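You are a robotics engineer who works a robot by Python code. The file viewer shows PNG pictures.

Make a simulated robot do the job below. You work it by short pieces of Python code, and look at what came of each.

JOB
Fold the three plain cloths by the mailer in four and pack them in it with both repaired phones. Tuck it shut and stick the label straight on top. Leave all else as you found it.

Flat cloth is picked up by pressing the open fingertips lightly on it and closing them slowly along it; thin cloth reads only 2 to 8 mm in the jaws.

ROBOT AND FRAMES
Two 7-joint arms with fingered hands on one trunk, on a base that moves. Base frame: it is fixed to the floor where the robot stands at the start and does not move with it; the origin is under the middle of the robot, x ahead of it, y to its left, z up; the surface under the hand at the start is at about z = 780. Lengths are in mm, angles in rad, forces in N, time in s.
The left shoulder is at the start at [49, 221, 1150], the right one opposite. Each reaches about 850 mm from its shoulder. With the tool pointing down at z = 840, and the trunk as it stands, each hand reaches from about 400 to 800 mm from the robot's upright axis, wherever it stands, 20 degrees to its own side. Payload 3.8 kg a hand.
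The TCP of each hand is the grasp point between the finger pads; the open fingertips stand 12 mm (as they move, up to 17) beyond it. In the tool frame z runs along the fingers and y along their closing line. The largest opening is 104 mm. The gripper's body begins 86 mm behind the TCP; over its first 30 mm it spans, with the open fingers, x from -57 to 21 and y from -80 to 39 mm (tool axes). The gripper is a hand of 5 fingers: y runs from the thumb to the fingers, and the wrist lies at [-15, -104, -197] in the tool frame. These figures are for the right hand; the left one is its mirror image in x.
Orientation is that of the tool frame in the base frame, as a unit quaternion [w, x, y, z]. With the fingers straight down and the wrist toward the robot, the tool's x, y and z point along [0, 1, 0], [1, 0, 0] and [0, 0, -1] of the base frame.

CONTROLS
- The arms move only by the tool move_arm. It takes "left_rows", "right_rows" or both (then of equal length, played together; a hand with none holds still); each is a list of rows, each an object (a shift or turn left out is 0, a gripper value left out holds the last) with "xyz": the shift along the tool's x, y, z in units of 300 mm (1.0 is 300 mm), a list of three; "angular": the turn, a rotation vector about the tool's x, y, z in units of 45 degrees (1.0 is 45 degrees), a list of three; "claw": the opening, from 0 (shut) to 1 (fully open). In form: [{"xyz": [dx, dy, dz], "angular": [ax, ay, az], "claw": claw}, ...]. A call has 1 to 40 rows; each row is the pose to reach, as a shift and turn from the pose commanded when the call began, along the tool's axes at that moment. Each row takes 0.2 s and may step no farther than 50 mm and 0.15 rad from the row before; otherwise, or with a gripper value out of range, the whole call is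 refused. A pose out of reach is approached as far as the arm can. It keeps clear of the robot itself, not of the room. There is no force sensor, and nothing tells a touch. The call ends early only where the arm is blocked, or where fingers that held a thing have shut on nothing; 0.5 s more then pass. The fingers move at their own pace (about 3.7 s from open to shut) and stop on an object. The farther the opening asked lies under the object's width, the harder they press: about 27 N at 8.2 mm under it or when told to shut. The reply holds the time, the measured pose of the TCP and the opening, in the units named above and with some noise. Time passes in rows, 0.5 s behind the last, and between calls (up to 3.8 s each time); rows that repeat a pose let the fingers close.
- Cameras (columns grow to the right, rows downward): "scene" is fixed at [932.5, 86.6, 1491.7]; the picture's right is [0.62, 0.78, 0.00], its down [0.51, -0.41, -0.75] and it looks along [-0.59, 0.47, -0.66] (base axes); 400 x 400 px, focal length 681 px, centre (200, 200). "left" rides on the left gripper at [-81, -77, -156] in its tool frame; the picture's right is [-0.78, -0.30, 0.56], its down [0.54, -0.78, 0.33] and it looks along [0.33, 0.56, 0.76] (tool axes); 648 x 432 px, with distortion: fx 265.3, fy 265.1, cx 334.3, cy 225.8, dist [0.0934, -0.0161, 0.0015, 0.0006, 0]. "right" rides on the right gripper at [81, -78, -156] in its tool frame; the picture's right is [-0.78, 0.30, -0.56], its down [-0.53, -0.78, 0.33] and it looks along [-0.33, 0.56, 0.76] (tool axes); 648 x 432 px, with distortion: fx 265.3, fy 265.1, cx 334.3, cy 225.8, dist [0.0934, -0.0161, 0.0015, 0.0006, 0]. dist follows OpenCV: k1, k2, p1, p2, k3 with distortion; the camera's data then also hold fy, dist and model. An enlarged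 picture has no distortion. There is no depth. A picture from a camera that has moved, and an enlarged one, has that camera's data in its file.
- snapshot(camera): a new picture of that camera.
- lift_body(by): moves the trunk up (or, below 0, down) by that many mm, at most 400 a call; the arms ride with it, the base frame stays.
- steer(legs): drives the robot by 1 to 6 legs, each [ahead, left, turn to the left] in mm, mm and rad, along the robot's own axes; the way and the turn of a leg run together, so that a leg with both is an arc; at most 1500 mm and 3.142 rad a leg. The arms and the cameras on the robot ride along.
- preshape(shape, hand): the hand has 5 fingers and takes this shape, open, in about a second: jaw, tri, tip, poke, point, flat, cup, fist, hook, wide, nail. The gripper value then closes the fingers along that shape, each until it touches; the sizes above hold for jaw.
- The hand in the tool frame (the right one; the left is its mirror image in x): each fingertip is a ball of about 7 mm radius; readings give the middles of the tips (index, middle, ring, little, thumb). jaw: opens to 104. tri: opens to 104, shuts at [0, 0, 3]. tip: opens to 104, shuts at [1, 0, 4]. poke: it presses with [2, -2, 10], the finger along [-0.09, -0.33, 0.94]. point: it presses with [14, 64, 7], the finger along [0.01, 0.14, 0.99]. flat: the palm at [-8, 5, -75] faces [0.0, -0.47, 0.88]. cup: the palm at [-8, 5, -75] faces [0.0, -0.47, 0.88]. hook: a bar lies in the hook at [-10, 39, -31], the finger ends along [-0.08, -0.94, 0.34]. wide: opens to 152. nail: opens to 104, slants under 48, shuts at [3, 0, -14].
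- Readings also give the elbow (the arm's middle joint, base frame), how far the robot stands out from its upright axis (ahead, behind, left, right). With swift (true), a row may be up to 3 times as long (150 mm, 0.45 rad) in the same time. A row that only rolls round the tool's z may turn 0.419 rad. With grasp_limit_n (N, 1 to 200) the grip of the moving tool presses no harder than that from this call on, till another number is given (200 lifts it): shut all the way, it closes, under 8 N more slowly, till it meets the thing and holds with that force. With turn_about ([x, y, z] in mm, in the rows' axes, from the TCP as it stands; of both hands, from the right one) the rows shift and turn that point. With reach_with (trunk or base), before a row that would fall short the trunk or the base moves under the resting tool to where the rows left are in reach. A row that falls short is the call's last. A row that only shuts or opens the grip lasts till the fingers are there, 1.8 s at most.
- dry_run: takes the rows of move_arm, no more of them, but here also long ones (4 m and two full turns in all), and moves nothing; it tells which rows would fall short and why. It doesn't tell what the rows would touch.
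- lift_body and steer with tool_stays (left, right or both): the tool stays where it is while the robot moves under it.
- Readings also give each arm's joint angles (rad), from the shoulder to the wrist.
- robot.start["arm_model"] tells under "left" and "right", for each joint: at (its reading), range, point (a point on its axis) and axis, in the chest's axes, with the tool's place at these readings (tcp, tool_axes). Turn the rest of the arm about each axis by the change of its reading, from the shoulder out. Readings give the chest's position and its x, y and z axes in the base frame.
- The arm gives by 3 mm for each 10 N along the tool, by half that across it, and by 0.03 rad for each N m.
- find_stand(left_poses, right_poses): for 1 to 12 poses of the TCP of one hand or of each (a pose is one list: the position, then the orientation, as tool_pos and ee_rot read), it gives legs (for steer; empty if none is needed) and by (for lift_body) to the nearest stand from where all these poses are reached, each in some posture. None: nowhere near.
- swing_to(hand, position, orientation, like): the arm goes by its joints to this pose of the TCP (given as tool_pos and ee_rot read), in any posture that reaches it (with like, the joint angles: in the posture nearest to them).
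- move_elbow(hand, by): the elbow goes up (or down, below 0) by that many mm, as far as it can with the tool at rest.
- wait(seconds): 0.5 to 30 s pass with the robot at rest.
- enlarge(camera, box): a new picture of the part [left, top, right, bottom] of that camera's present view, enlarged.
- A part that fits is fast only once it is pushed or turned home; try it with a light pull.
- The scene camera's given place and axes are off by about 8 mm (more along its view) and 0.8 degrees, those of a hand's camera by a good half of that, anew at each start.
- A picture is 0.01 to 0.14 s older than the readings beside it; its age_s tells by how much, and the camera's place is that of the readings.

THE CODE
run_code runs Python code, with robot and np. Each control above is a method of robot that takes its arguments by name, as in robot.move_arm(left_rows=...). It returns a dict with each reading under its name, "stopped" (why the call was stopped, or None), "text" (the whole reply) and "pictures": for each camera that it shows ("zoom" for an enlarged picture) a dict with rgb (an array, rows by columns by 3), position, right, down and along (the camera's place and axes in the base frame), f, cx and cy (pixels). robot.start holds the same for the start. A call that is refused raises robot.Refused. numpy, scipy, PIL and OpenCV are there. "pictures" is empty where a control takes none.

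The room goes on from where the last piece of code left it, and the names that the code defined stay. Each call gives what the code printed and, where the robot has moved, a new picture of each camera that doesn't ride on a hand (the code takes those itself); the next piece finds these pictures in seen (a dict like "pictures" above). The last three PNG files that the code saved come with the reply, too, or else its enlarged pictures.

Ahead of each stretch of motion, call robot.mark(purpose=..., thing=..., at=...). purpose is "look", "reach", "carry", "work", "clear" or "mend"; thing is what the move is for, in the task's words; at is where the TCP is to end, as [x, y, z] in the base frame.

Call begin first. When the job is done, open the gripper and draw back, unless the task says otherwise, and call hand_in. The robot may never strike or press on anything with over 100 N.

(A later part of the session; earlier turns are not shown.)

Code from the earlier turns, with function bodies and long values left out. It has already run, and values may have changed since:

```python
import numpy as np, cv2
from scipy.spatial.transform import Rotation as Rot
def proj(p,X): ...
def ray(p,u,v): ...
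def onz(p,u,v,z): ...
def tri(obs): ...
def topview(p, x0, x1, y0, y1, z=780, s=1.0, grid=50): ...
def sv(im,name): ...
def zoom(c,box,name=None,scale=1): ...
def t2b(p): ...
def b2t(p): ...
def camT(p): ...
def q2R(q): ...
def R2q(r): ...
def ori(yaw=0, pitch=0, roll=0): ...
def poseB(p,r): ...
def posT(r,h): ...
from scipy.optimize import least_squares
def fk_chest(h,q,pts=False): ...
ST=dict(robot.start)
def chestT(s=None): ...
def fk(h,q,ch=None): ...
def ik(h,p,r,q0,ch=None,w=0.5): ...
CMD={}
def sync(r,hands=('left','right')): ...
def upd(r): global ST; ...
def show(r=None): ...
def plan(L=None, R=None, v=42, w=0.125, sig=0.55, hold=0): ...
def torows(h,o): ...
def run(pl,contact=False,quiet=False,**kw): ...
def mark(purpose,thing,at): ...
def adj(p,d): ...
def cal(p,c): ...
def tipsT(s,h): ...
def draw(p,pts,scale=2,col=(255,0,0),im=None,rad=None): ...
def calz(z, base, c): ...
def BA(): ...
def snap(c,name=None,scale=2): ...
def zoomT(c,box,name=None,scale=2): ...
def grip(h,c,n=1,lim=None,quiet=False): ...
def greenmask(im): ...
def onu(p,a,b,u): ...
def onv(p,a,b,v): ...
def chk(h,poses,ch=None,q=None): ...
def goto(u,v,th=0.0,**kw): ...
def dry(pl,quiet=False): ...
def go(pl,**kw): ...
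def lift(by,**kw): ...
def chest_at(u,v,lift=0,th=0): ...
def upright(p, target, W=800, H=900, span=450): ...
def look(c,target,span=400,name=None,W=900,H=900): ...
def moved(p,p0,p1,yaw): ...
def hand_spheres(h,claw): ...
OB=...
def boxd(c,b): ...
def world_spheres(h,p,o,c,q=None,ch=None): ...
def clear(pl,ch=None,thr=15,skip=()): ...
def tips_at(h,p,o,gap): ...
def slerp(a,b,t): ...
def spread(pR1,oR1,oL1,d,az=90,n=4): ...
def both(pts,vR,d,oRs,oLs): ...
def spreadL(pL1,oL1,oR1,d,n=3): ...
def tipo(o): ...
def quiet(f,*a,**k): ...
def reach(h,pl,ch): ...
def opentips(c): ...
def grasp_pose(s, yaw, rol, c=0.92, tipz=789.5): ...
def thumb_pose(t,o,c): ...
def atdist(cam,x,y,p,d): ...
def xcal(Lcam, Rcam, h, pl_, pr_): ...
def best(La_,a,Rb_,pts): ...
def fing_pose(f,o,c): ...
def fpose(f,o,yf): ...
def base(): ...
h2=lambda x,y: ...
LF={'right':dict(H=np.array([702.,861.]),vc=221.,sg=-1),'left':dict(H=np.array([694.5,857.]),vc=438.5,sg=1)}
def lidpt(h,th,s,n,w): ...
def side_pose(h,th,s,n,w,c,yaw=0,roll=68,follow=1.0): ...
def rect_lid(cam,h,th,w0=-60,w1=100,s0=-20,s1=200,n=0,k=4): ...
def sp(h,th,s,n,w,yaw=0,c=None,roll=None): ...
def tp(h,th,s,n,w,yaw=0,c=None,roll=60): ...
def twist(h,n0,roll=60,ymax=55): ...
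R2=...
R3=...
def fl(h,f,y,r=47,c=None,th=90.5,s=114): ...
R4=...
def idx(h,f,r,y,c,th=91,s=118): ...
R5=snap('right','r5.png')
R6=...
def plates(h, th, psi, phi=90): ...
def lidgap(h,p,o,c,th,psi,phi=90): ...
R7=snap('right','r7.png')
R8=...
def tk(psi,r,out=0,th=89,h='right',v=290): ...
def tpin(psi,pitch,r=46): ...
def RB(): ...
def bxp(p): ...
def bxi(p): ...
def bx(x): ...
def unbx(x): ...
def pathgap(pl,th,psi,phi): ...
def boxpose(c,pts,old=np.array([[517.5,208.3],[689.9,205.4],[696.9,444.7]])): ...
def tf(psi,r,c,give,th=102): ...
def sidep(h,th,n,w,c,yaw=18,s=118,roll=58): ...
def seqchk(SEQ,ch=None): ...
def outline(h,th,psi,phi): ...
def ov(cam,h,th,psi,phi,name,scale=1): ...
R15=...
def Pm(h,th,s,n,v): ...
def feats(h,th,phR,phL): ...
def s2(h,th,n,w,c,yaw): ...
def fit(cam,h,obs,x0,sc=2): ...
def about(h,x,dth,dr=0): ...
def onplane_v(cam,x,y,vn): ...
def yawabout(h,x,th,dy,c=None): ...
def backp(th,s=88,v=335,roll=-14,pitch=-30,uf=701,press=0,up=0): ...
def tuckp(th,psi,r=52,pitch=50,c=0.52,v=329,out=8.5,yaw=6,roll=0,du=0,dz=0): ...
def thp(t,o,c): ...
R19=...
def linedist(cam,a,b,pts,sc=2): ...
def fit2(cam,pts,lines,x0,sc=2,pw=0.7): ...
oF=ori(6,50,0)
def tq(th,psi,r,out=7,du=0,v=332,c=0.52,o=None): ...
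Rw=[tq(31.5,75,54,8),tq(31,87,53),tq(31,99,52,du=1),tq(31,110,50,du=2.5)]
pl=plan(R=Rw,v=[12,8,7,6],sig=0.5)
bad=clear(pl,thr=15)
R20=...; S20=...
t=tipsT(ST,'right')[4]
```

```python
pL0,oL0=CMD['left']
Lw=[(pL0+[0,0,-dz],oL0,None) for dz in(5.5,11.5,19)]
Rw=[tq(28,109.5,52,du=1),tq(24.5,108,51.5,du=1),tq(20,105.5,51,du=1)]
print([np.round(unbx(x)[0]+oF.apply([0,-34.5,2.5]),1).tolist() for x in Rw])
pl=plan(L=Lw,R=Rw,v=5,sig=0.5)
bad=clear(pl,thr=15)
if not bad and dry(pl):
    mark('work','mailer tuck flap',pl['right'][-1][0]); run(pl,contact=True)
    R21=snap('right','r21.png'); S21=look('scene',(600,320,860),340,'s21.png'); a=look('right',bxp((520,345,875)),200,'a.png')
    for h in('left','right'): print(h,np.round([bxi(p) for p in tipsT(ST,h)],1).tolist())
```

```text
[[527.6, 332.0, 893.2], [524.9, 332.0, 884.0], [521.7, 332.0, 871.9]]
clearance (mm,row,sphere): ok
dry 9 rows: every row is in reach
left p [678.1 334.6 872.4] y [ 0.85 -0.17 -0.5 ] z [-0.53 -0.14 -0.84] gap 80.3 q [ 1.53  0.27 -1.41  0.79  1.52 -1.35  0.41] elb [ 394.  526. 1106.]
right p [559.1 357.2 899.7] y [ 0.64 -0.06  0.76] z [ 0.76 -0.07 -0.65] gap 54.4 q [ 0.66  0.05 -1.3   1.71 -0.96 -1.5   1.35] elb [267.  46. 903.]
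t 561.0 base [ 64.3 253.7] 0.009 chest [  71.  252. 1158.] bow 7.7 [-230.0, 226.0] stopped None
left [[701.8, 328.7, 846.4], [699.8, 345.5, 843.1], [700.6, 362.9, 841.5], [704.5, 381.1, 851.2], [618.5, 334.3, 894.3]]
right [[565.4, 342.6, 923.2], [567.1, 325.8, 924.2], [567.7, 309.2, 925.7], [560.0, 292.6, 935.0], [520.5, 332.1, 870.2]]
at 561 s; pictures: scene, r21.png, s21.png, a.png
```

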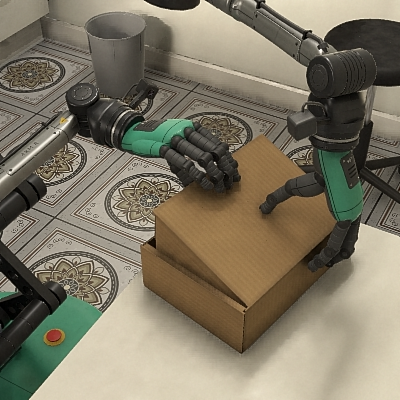

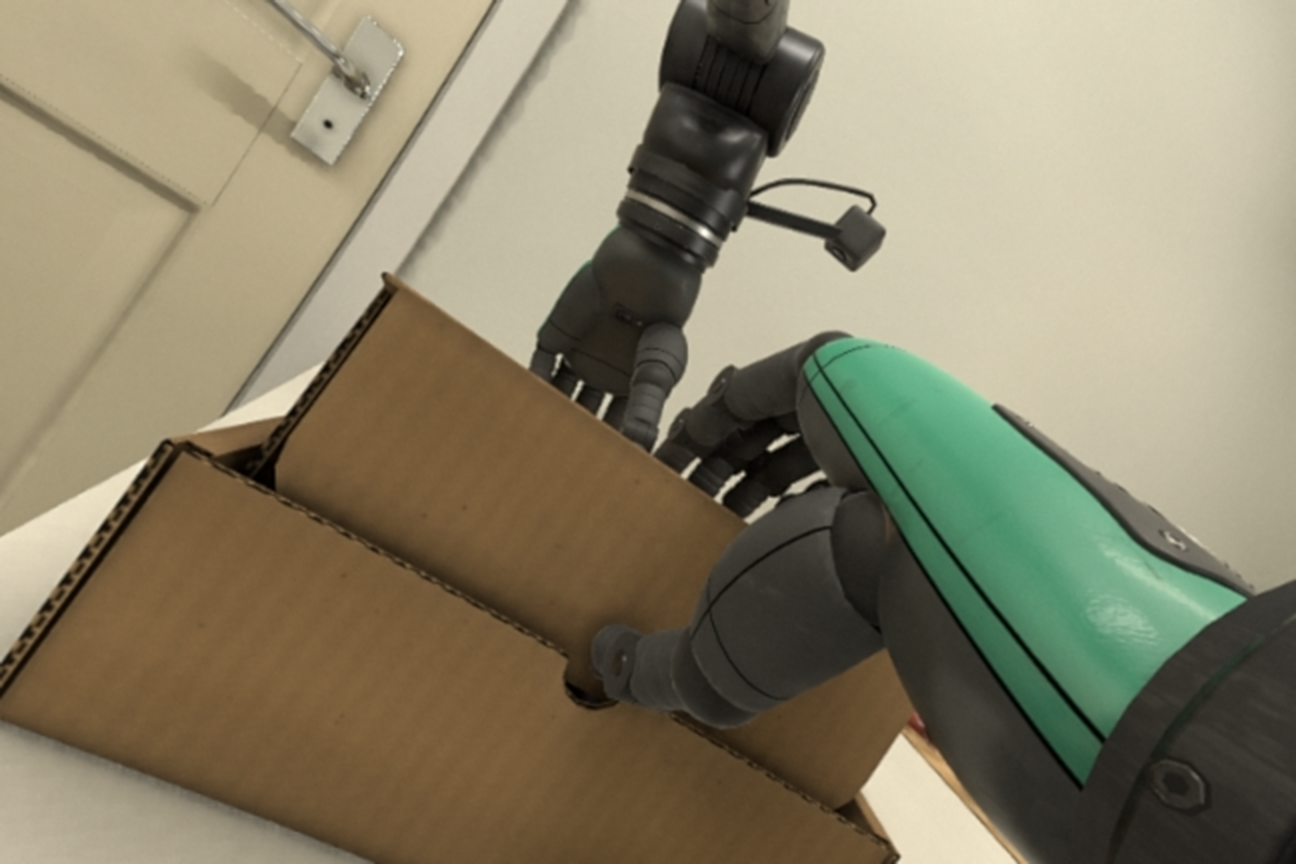

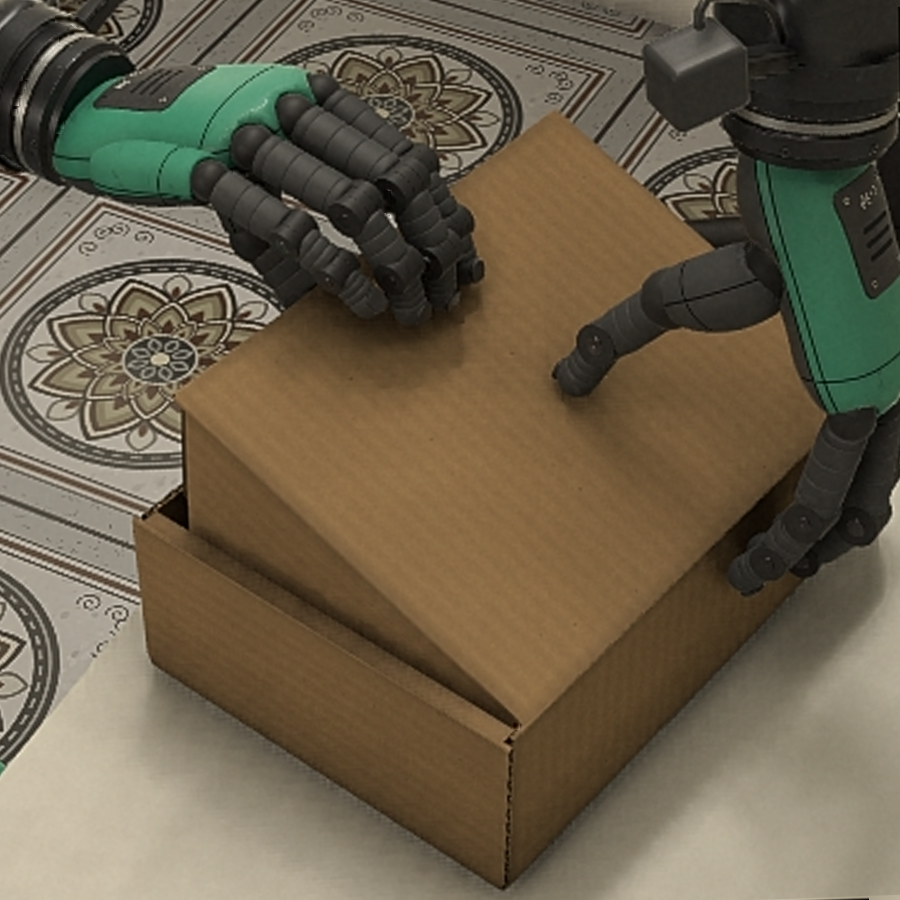

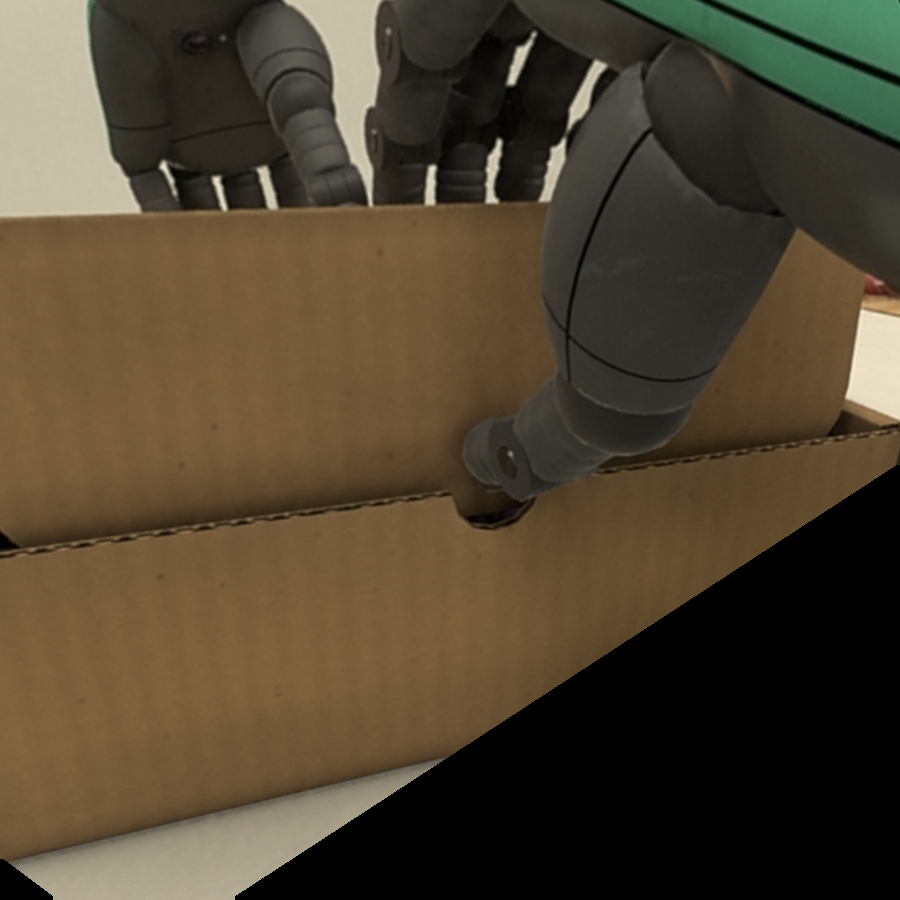

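```python
def fq(th,s=150,dz=0):
    t=np.radians(th); p=np.array([690-s*np.cos(t)+7*np.sin(t),325.8,862.5+s*np.sin(t)+7*np.cos(t)+dz])
    return bx((p-oF.apply([-11,35,4]),oF,0.52))
print(np.round(unbx(fq(20))[0],1),np.round(unbx(CMD['right'])[0],1))
Rw=[fq(20,149,2),fq(14),fq(7),fq(0,150,-3)]
pL0,oL0=CMD['left']
Lw=[None,(pL0+[0,0,4],oL0,None),(pL0+bxp([6,6,25])-bxp([0,0,0]),Rot.from_euler('y',-4,degrees=True)*oL0,None),(pL0+bxp([4,25,55])-bxp([0,0,0]),ori(-10,-14,-20),0.7)]
pl=plan(L=Lw,R=Rw,v=[8,8,12,14],w=0.1,sig=0.45)
for x in pl['right']: print(np.round(unbx(x)[0]+oF.apply([0,-34.5,2.5]),1),end=' ')
g=pathgap(pl,[20,20,12,0],95,90); bad=clear(pl,thr=12)
if not bad and dry(pl):
    mark('work','mailer lid',pl['right'][-1][0]); run(pl,contact=True)
    R22=snap('right','r22.png'); S22=look('scene',(600,320,840),340,'s22.png'); L22=snap('left','l22.png')
    for h in('left','right'): print(h,np.round([bxi(p) for p in tipsT(ST,h)],1).tolist())
    print(ST['right_fingertips'])
```

```text
[524.9 334.1 896.1] [541.9 334.1 899.9]
[519.  332.  871.5] [512.3 332.  870.6] [506.1 332.  868.5] [502.9 331.9 862.6] [500.4 331.9 855.8] [498.2 331.9 848.1] [496.3 331.9 839.6] [494.9 331.9 831.7] [494.2 331.9 824.1] [493.5 331.9 817.1] [493.3 331.9 814.2] left {'panel': (-3, 0, 16), 'wallB': (-3, 0, 8)}
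right {'panel': (-9, 3, 0), 'tuck': (-9, 0, 16), 'wallF': (1, 1, 16)}
clearance (mm,row,sphere): ok
dry 11 rows: every row is in reach
left p [687.1 358.9 926.7] y [ 0.96 -0.17 -0.24] z [-0.28 -0.29 -0.91] gap 75.8 q [ 1.52  0.6  -1.35  1.26  1.47 -1.13  0.58] elb [ 361.  617. 1112.]
right p [531.1 362.6 842.2] y [ 0.64 -0.06  0.77] z [ 0.76 -0.08 -0.64] gap 54.0 q [ 0.59  0.05 -1.39  1.61 -1.05 -1.51  1.5 ] elb [247.  46. 892.]
t 563.7 base [ 64.3 253.7] 0.009 chest [  71.  252. 1158.] bow 7.7 [-230.0, 226.0] stopped None
left [[709.1, 356.4, 914.4], [706.7, 371.8, 908.8], [705.3, 389.6, 907.2], [709.5, 407.2, 914.6], [622.8, 359.4, 934.5]]
right [[535.0, 340.6, 866.4], [537.0, 325.2, 866.1], [539.0, 308.8, 868.3], [531.3, 292.2, 877.6], [492.1, 331.3, 813.6]]
[[4.7, 33.3, 2.0], [-10.8, 33.3, 2.5], [-27.3, 35.2, 1.3], [-43.0, 36.2, -11.9], [0.0, -35.2, 2.5]]
at 564 s; pictures: scene, r22.png, s22.png, l22.png
```

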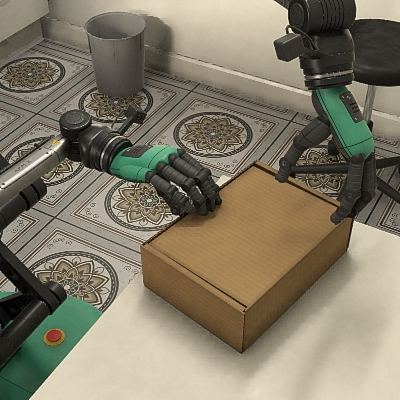

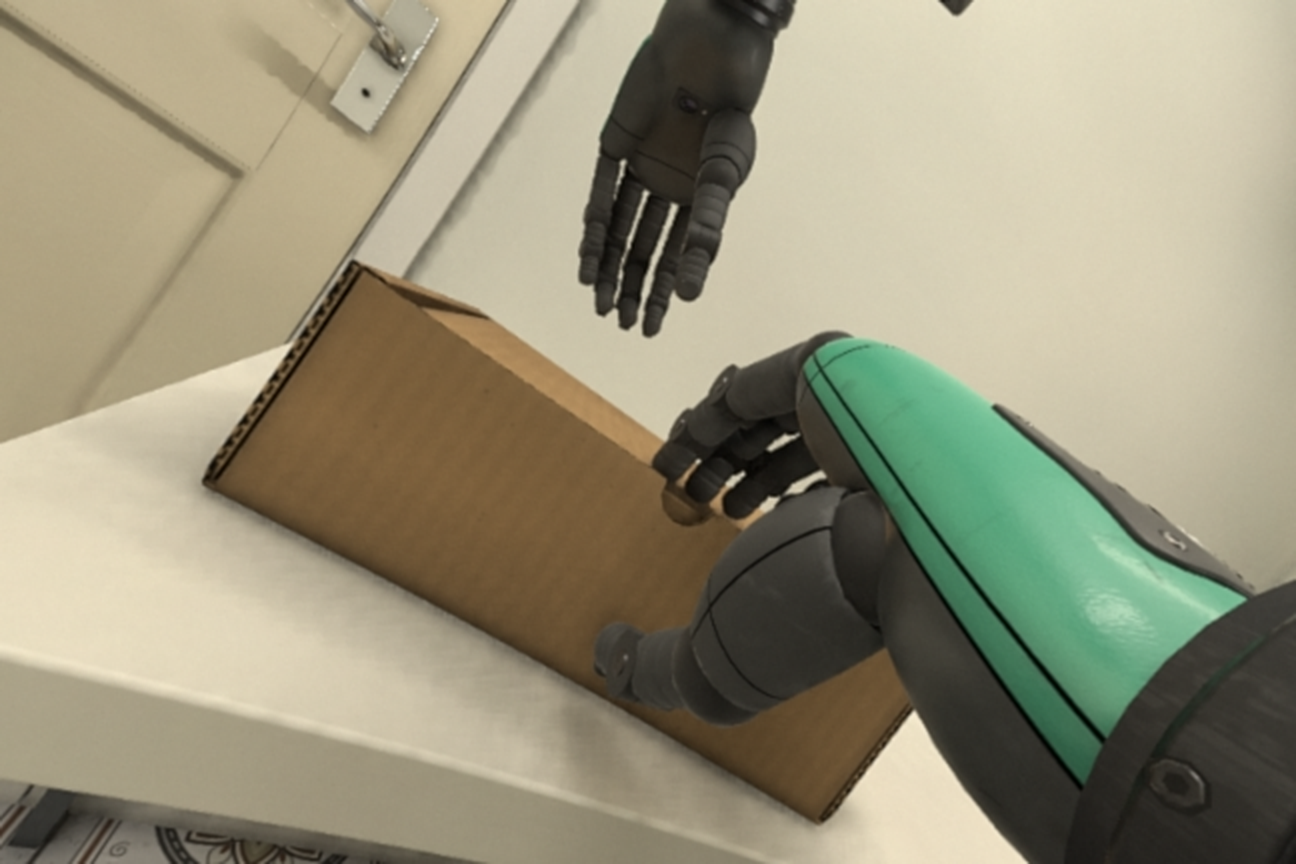

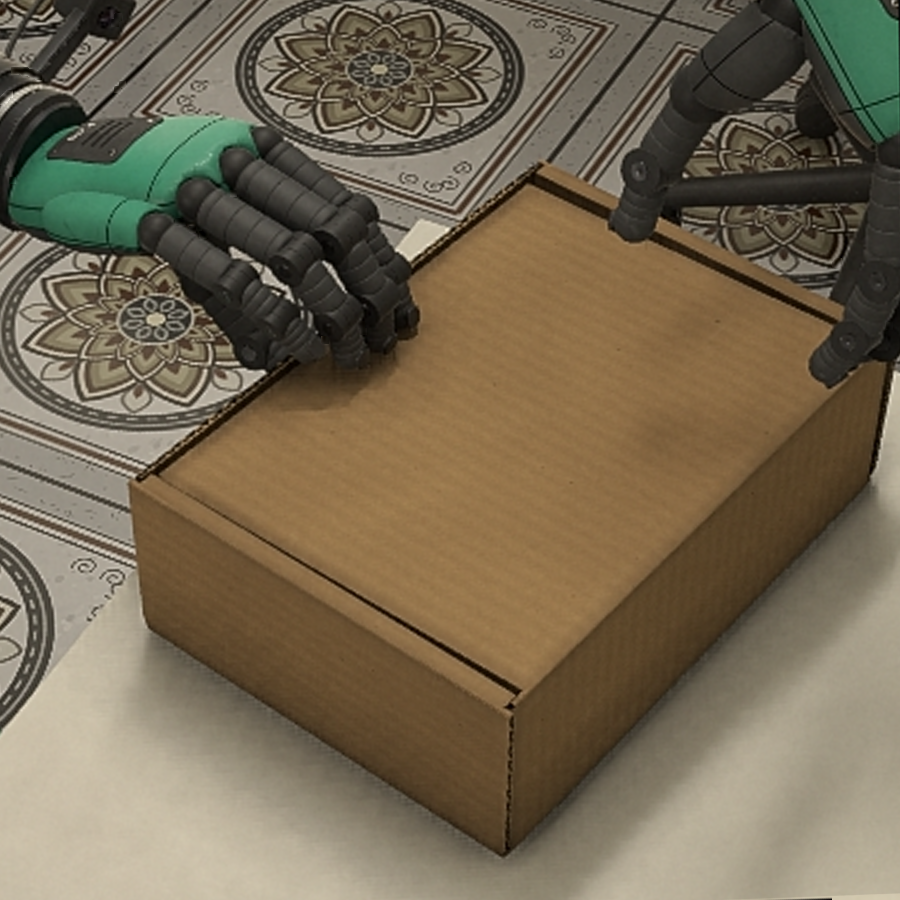

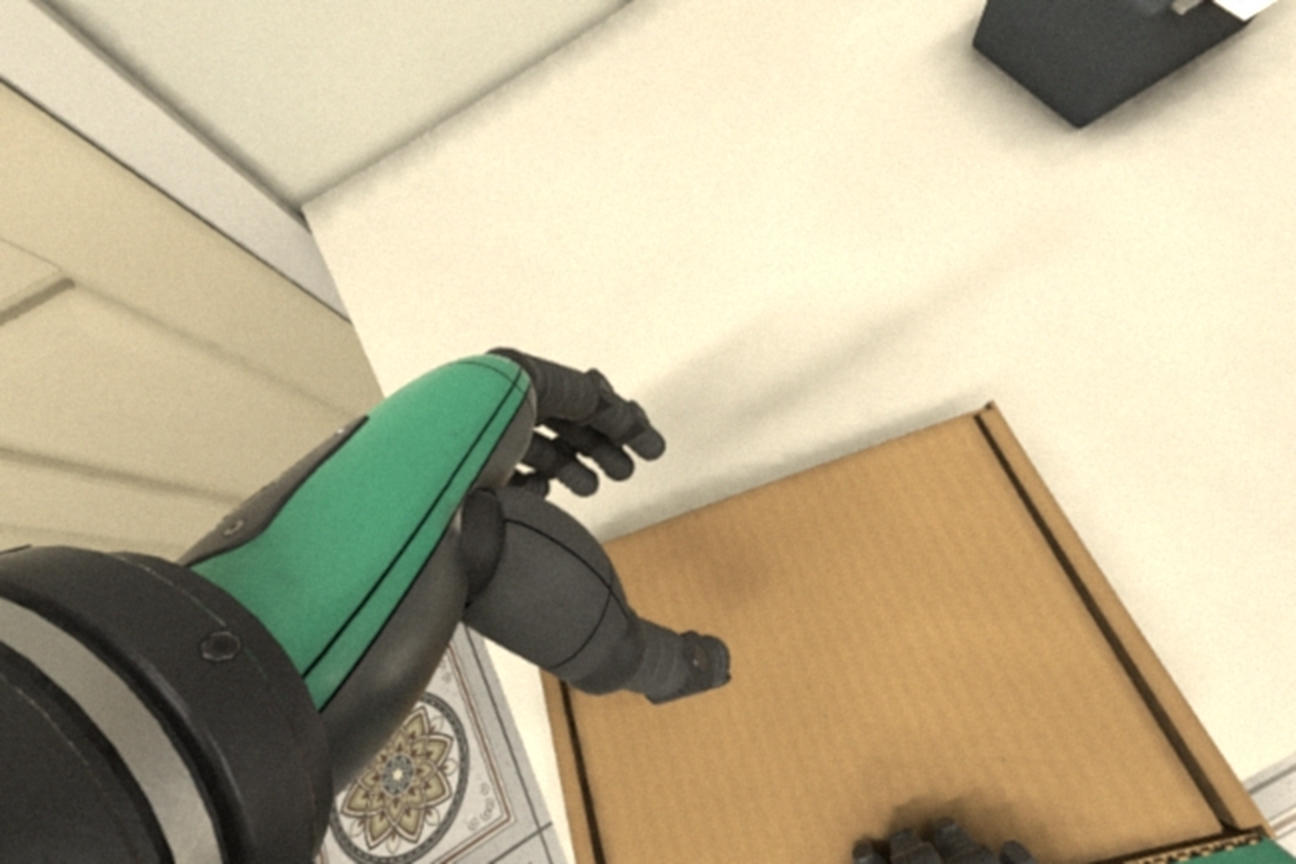

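```python
obs={'FL':[(R2,1171/2,506/2)] if False else [(R3,1171/2,505/2),(R4,833/2,325/2),(R5,866/2,288/2),(R6,839/2,315/2),(R7,925/2,289/2),(R8,982/2,172/2)],
 'FR':[(R4,901/2,269/2),(R5,934/2,236/2),(R6,918/2,267/2),(R7,1021/2,239/2),(R8,1111/2,120/2)],
 'BL':[(R2,1026/2,355/2),(R3,1101/2,340/2),(R4,735/2,281/2),(R5,767/2,250/2),(R6,754/2,268/2),(R7,836/2,229/2),(R8,903/2,116/2),(R15,1131/2,406/2)],
 'BR':[(R2,1202/2,343/2),(R3,1291/2,323/2),(R4,796/2,235/2),(R5,826/2,207/2),(R6,823/2,226/2),(R7,917/2,194/2),(R8,1005/2,75/2)]}
for k,a in obs.items():
    p,e=tri(a); print(k,np.round(p,1),np.round(e,1),'| on 858:',np.round(np.mean([onz(*x,858) for x in a],0),1))
Rw=[(CMD['right'][0]+bxp([-4,0,38])-bxp([0,0,0]),None,0.5),((545,320,925),ori(-5,48,2),0.45),((680,20,900),ori(-2,54,0),0.38),((742,-67,864),ori(-1,57,0),0.36)]
pl=plan(R=Rw,v=[16,30,46,30],sig=0.55); print(len(pl['right']))
pathgap({'right':pl['right'][2:]},0,90,90); clear(pl,thr=15); dry(pl); chk('right',[x[:2] for x in pl['right'][1::2]]+[((792,-67,858),ori(-1,57,0)),((785,-67,930),ori(-1,57,0))]);
```

```text
FL [786.3 -23.1 854. ] [0.2 1.9 0.8 1.4 0.2 0.6] | on 858: [782.1 -19.6 858. ]
FR [785.3 -98.5 855.1] [0.9 1.  0.9 0.8 0.9] | on 858: [782.1 -94.8 858. ]
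BL [899.  -23.3 856.3] [0.3 0.9 2.3 0.7 1.2 2.9 0.6 0.6] | on 858: [896.7 -22.  858. ]
BR [ 900.8 -101.8  853.8] [0.8 1.1 1.4 1.4 1.2 1.5 1. ] | on 858: [894.9 -97.1 858. ]
18
right {'panel': (14, 1, 16), 'tuck': (15, 1, 16), 'dR': (20, 5, 16), 'wallR': (22, 5, 16), 'wallF': (8, 1, 16)}
clearance (mm,row,sphere): ok
dry 18 rows: every row is in reach
right [530. 363. 860.] err 0.0 0.0 q [ 0.6   0.05 -1.38  1.66 -1.04 -1.53  1.45] elb [250.  47. 894.] wr [311. 370. 907.]
right [533. 351. 893.] err 0.0 0.0 q [ 0.62  0.09 -1.34  1.79 -0.99 -1.54  1.36] elb [256.  34. 897.] wr [315. 355. 942.]
right [552. 304. 922.] err 0.0 0.0 q [ 0.64  0.25 -1.25  1.97 -0.87 -1.48  1.29] elb [263. -12. 904.] wr [335. 301. 974.]
right [587. 226. 917.] err 0.0 0.0 q [ 0.64  0.5  -1.15  2.06 -0.79 -1.34  1.37] elb [254. -84. 923.] wr [369. 222. 964.]
right [623. 147. 911.] err 0.0 0.0 q [ 0.63  0.73 -1.07  2.06 -0.74 -1.16  1.5 ] elb [ 238. -143.  953.] wr [403. 142. 952.]
right [658.  68. 904.] err 0.0 0.0 q [ 0.63  0.91 -1.    1.98 -0.74 -0.96  1.68] elb [ 222. -183.  985.] wr [438.  61. 939.]
right [692.   3. 893.] err 0.0 0.0 q [ 0.63  0.98 -0.96  1.82 -0.84 -0.78  1.88] elb [ 216. -198. 1001.] wr [471.  -5. 922.]
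right [724. -41. 875.] err 0.0 0.0 q [ 0.65  0.96 -0.94  1.61 -1.02 -0.65  2.1 ] elb [ 222. -193.  999.] wr [501. -51. 898.]
right [742. -67. 864.] err 0.0 0.0 q [ 0.68  0.93 -0.95  1.47 -1.17 -0.59  2.27] elb [ 230. -188.  997.] wr [520. -78. 884.]
right [792 -67 858] err 0.0 0.0 q [ 0.82  0.78 -0.98  1.21 -1.31 -0.5   2.4 ] elb [ 269. -155.  988.] wr [570. -78. 878.]
right [785 -67 930] err 0.0 0.0 q [ 0.9   0.93 -1.01  1.44 -0.93 -0.51  2.1 ] elb [ 260. -186. 1022.] wr [563. -78. 950.]
at 564 s; pictures: scene
```

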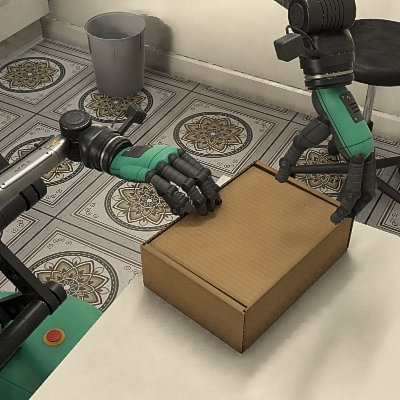

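```python
OB['label']=([783,-100,852],[812,-21,858])
Rw=[(CMD['right'][0]+bxp([-6,0,40])-bxp([0,0,0]),None,0.5),((540,325,927),ori(-5,48,2),0.45),((680,25,900),ori(-2,54,0),0.38),((748,-60,860),ori(-1,57,0),0.34)]
pl=plan(R=Rw,v=[16,30,46,30],sig=0.55)
pathgap({'right':pl['right'][2:]},0,90,90); bad=clear(pl,thr=12)
if not bad and dry(pl):
    mark('reach','label',pl['right'][-1][0]); run(pl)
    R23=snap('right','r23.png'); S23=look('scene',(600,320,840),340,'s23.png'); a=look('right',(810,-60,855),170,'a.png'); L23=snap('left')
```

```text
right {'panel': (18, 1, 16), 'tuck': (19, 1, 16), 'dR': (21, 5, 16), 'wallR': (23, 5, 16), 'wallF': (12, 1, 16)}
clearance (mm,row,sphere): ok
dry 18 rows: every row is in reach
left p [687.2 358.7 926.6] y [ 0.95 -0.17 -0.24] z [-0.28 -0.29 -0.91] gap 75.8 q [ 1.52  0.6  -1.35  1.26  1.47 -1.13  0.58] elb [ 361.  617. 1112.]
right p [747.3 -60.6 858.9] y [ 0.55 -0.01  0.84] z [ 0.84 -0.02 -0.55] gap 33.7 q [ 0.68  0.89 -0.93  1.44 -1.18 -0.58  2.26] elb [ 234. -181.  989.]
t 567.8 base [ 64.3 253.7] 0.009 chest [  71.  252. 1157.] bow 7.8 [-230.0, 226.0] stopped None
at 568 s; pictures: scene, r23.png, s23.png, a.png
```

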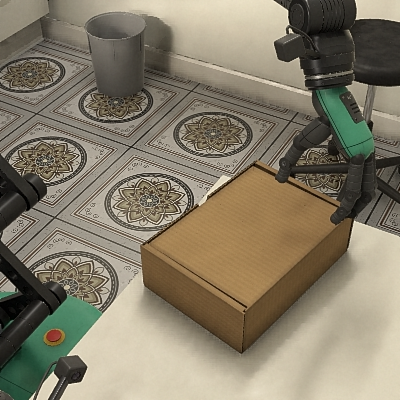

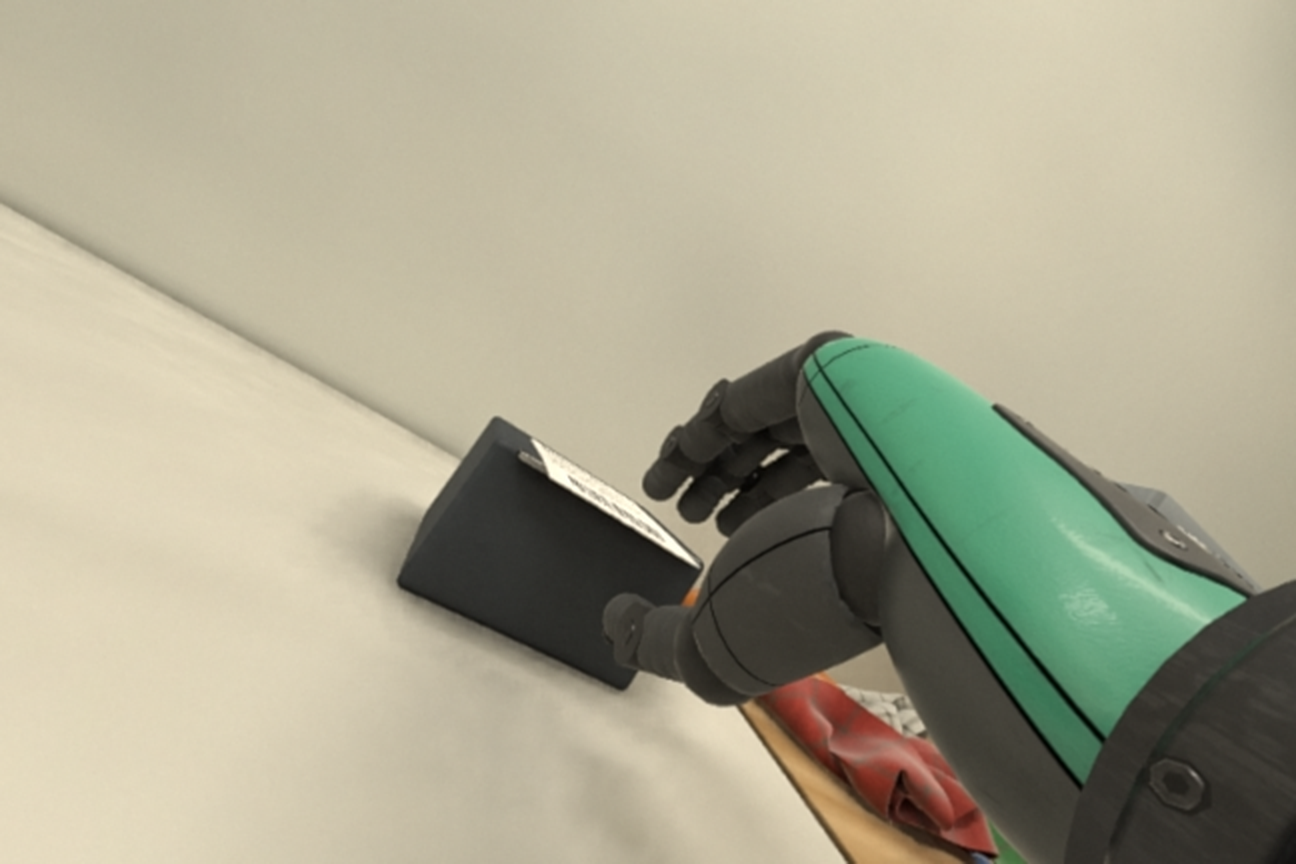

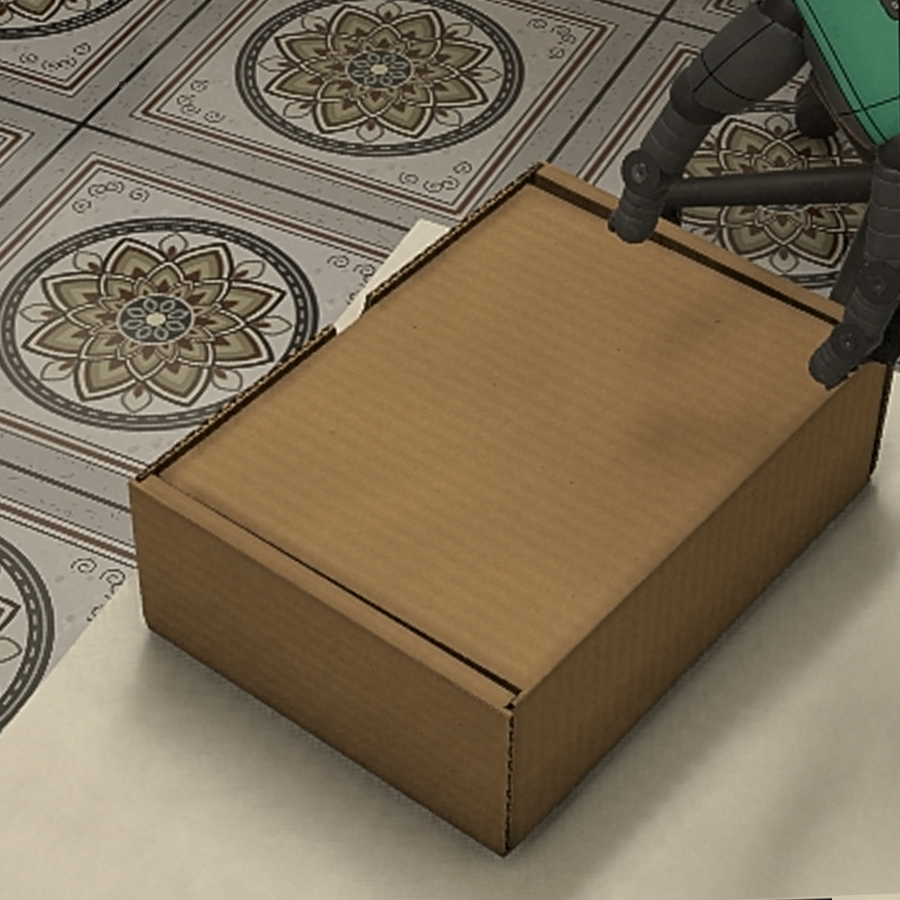

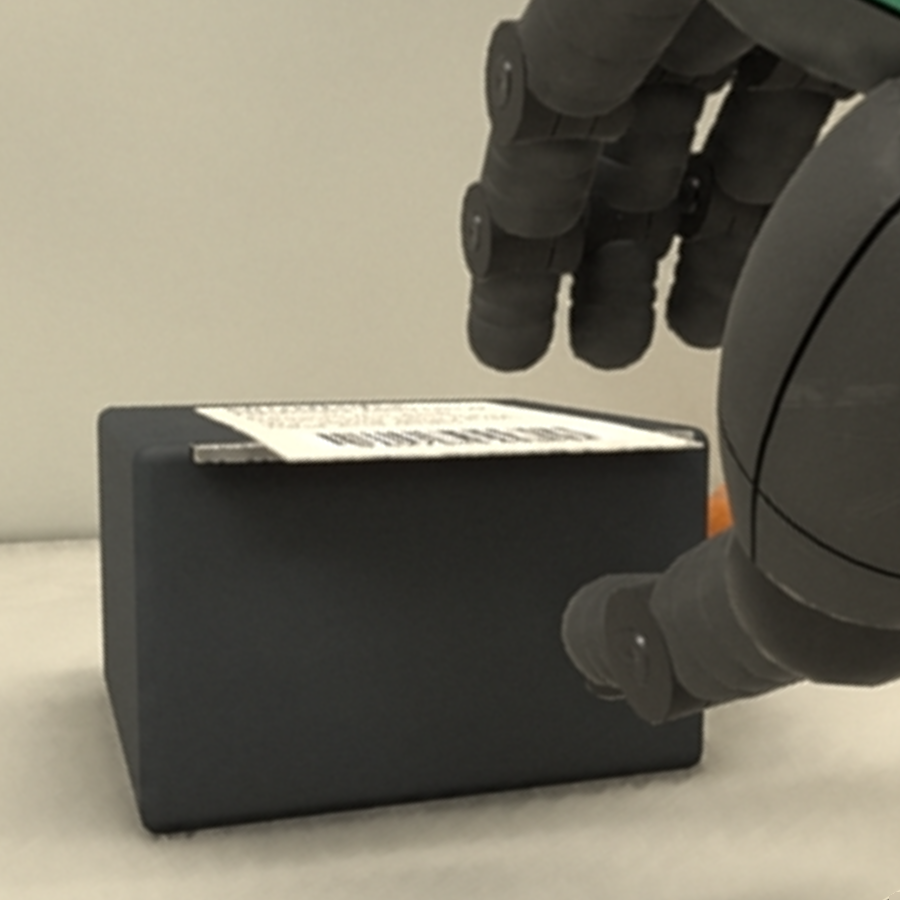

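```python
print('FL',tri(obs['FL']+[(a,287,462)]*3)); print('FR',tri(obs['FR']+[(a,707,447)]*3))
print('FL at u=786',onu(a,287,462,786),'FR',onu(a,707,447,785.3))
print('printer front bottom',tri([(a,148,833),(R8,917/2,259/2),(R7,876/2,343/2)]),tri([(a,700,765),(R8,1075/2,203/2),(R7,993/2,292/2)]))
print('bar',tri([(a,195,462),(R8,944/2,168/2),(R3,1121/2,467/2)]))
print(np.round(tipsT(ST,'right'),1))
for t,px in zip(tipsT(ST,'right')[[0,1,4]],[(511,328),(612,327),(606,622)]):
    d=ray(a,*px); P=a['position']+d*((t-a['position'])@d)/(d@d); print(np.round(P-t,1))
```

```text
FL (array([784.7, -22.3, 856. ]), array([0.44, 1.62, 1.57, 1.28, 0.92, 1.6 , 1.36, 1.36, 1.36]))
FR (array([784.6 , -98.73, 855.93]), array([0.2 , 1.95, 1.18, 0.2 , 1.72, 1.52, 1.52, 1.52]))
FL at u=786 [786.   -23.6  856.75] FR [ 785.3  -100.65  856.59]
printer front bottom (array([820.63,  -5.23, 784.45]), array([1.91, 3.63, 5.36])) (array([ 816.78, -118.54,  783.21]), array([1.22, 1.6 , 0.49]))
bar (array([808.84, -11.17, 853.87]), array([1.24, 1.15, 0.1 ]))
[[ 764.3  -55.1  878. ]
 [ 764.5  -71.4  878. ]
 [ 761.9  -86.9  880.4]
 [ 752.1 -103.7  888.8]
 [ 735.   -60.3  836. ]]
[0.5 1.2 0.4]
[0.2 0.5 0.5]
[2.4 3.3 2.8]
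at 568 s; pictures: none, as the robot has not moved
```

```python
oL_=ori(-0.8,57,0)
pl=plan(R=[((780,-61.5,856.5),oL_,0.28),((797,-62,855.5),oL_,0.2)],v=[16,8],sig=0.5)
if dry(pl):
    mark('reach','label',pl['right'][-1][0]); run(pl,quiet=True)
    grip('right',0.0,1,12)
    R24=snap('right','r24.png'); a=look('right',(810,-60,855),170,'a.png'); b=look('left',(820,-60,855),260,'b.png')
    print(np.round(tipsT(ST,'right'),1))
```

```text
dry 6 rows: every row is in reach
right gap 1.1 dp [0.1 0.2 3.5] [[5.9, 8.2, 4.5], [-11.0, 8.7, 4.9], [-28.8, 6.2, 0.7], [-43.3, 4.1, -12.4], [0.1, -6.8, 2.9]] t 571.1 None
[[ 805.2  -55.9  863.4]
 [ 805.7  -72.8  863.6]
 [ 800.6  -90.5  863.8]
 [ 788.2 -104.9  869.1]
 [ 795.8  -61.6  851.6]]
at 571 s; pictures: scene, r24.png, a.png, b.png
```

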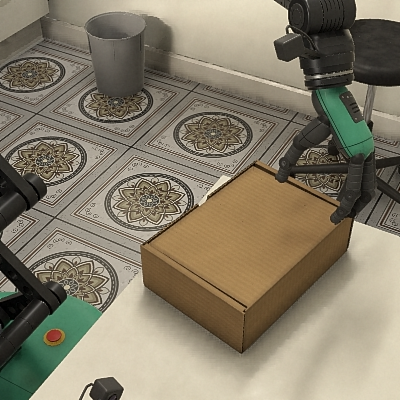

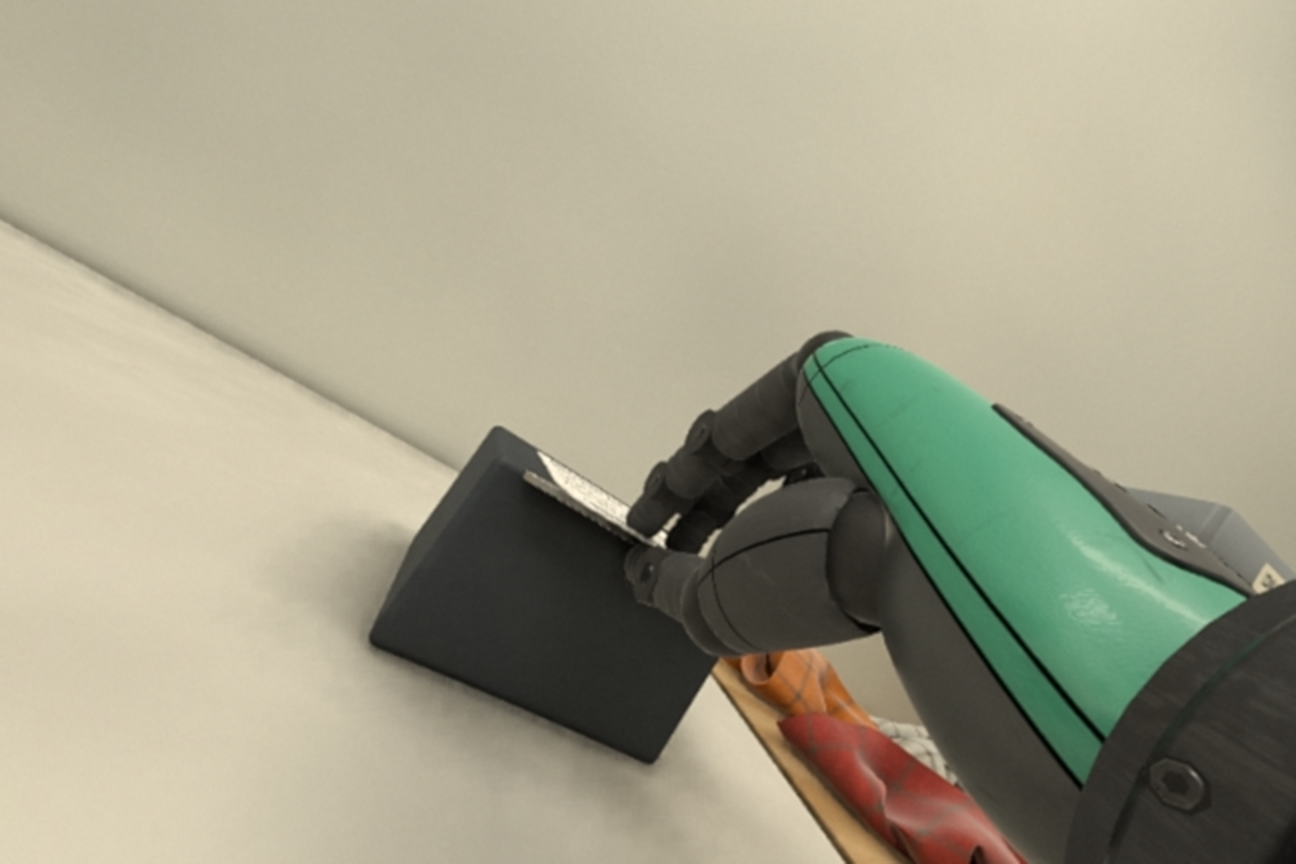

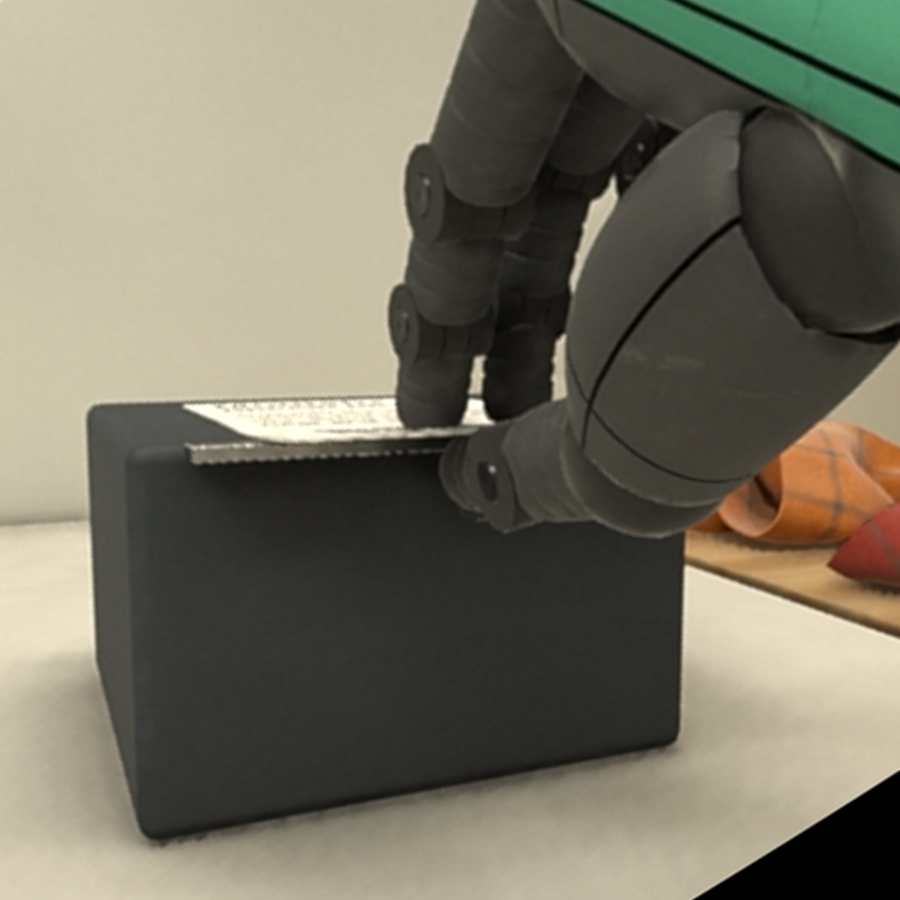

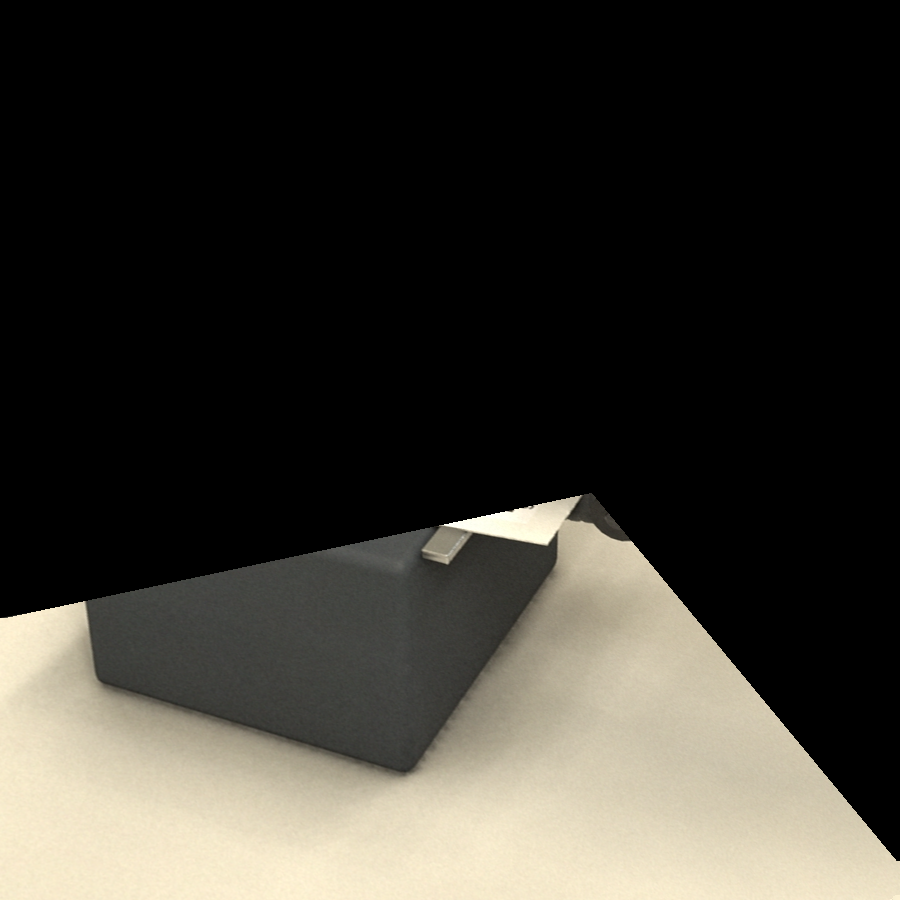

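```python
pl=plan(R=[((798,-62,872),oL_,0.0),((805,-62,895),ori(-0.8,60,0),0.0)],v=9,sig=0.5)
if dry(pl):
    mark('carry','label',pl['right'][-1][0]); run(pl)
    R25=snap('right','r25.png'); a=look('right',(830,-60,875),200,'a.png'); print(ST['right_fingertips'])
```

```text
dry 7 rows: every row is in reach
left p [687.4 358.2 926.5] y [ 0.95 -0.17 -0.24] z [-0.28 -0.29 -0.91] gap 75.8 q [ 1.52  0.6  -1.35  1.26  1.47 -1.13  0.58] elb [ 362.  617. 1112.]
right p [805.5 -62.6 895.1] y [ 0.5  -0.01  0.87] z [ 0.87 -0.02 -0.5 ] gap 0.4 q [ 0.83  0.76 -0.91  1.23 -1.31 -0.48  2.34] elb [ 274. -152.  988.]
t 572.8 base [ 64.2 253.8] 0.009 chest [  71.  252. 1157.] bow 7.8 [-230.0, 226.0] stopped None
[[5.3, 5.9, 3.5], [-11.2, 7.2, 4.3], [-26.9, 2.8, 0.0], [-43.3, 4.1, -12.4], [-0.1, -3.5, 2.1]]
at 573 s; pictures: scene, r25.png, a.png
```

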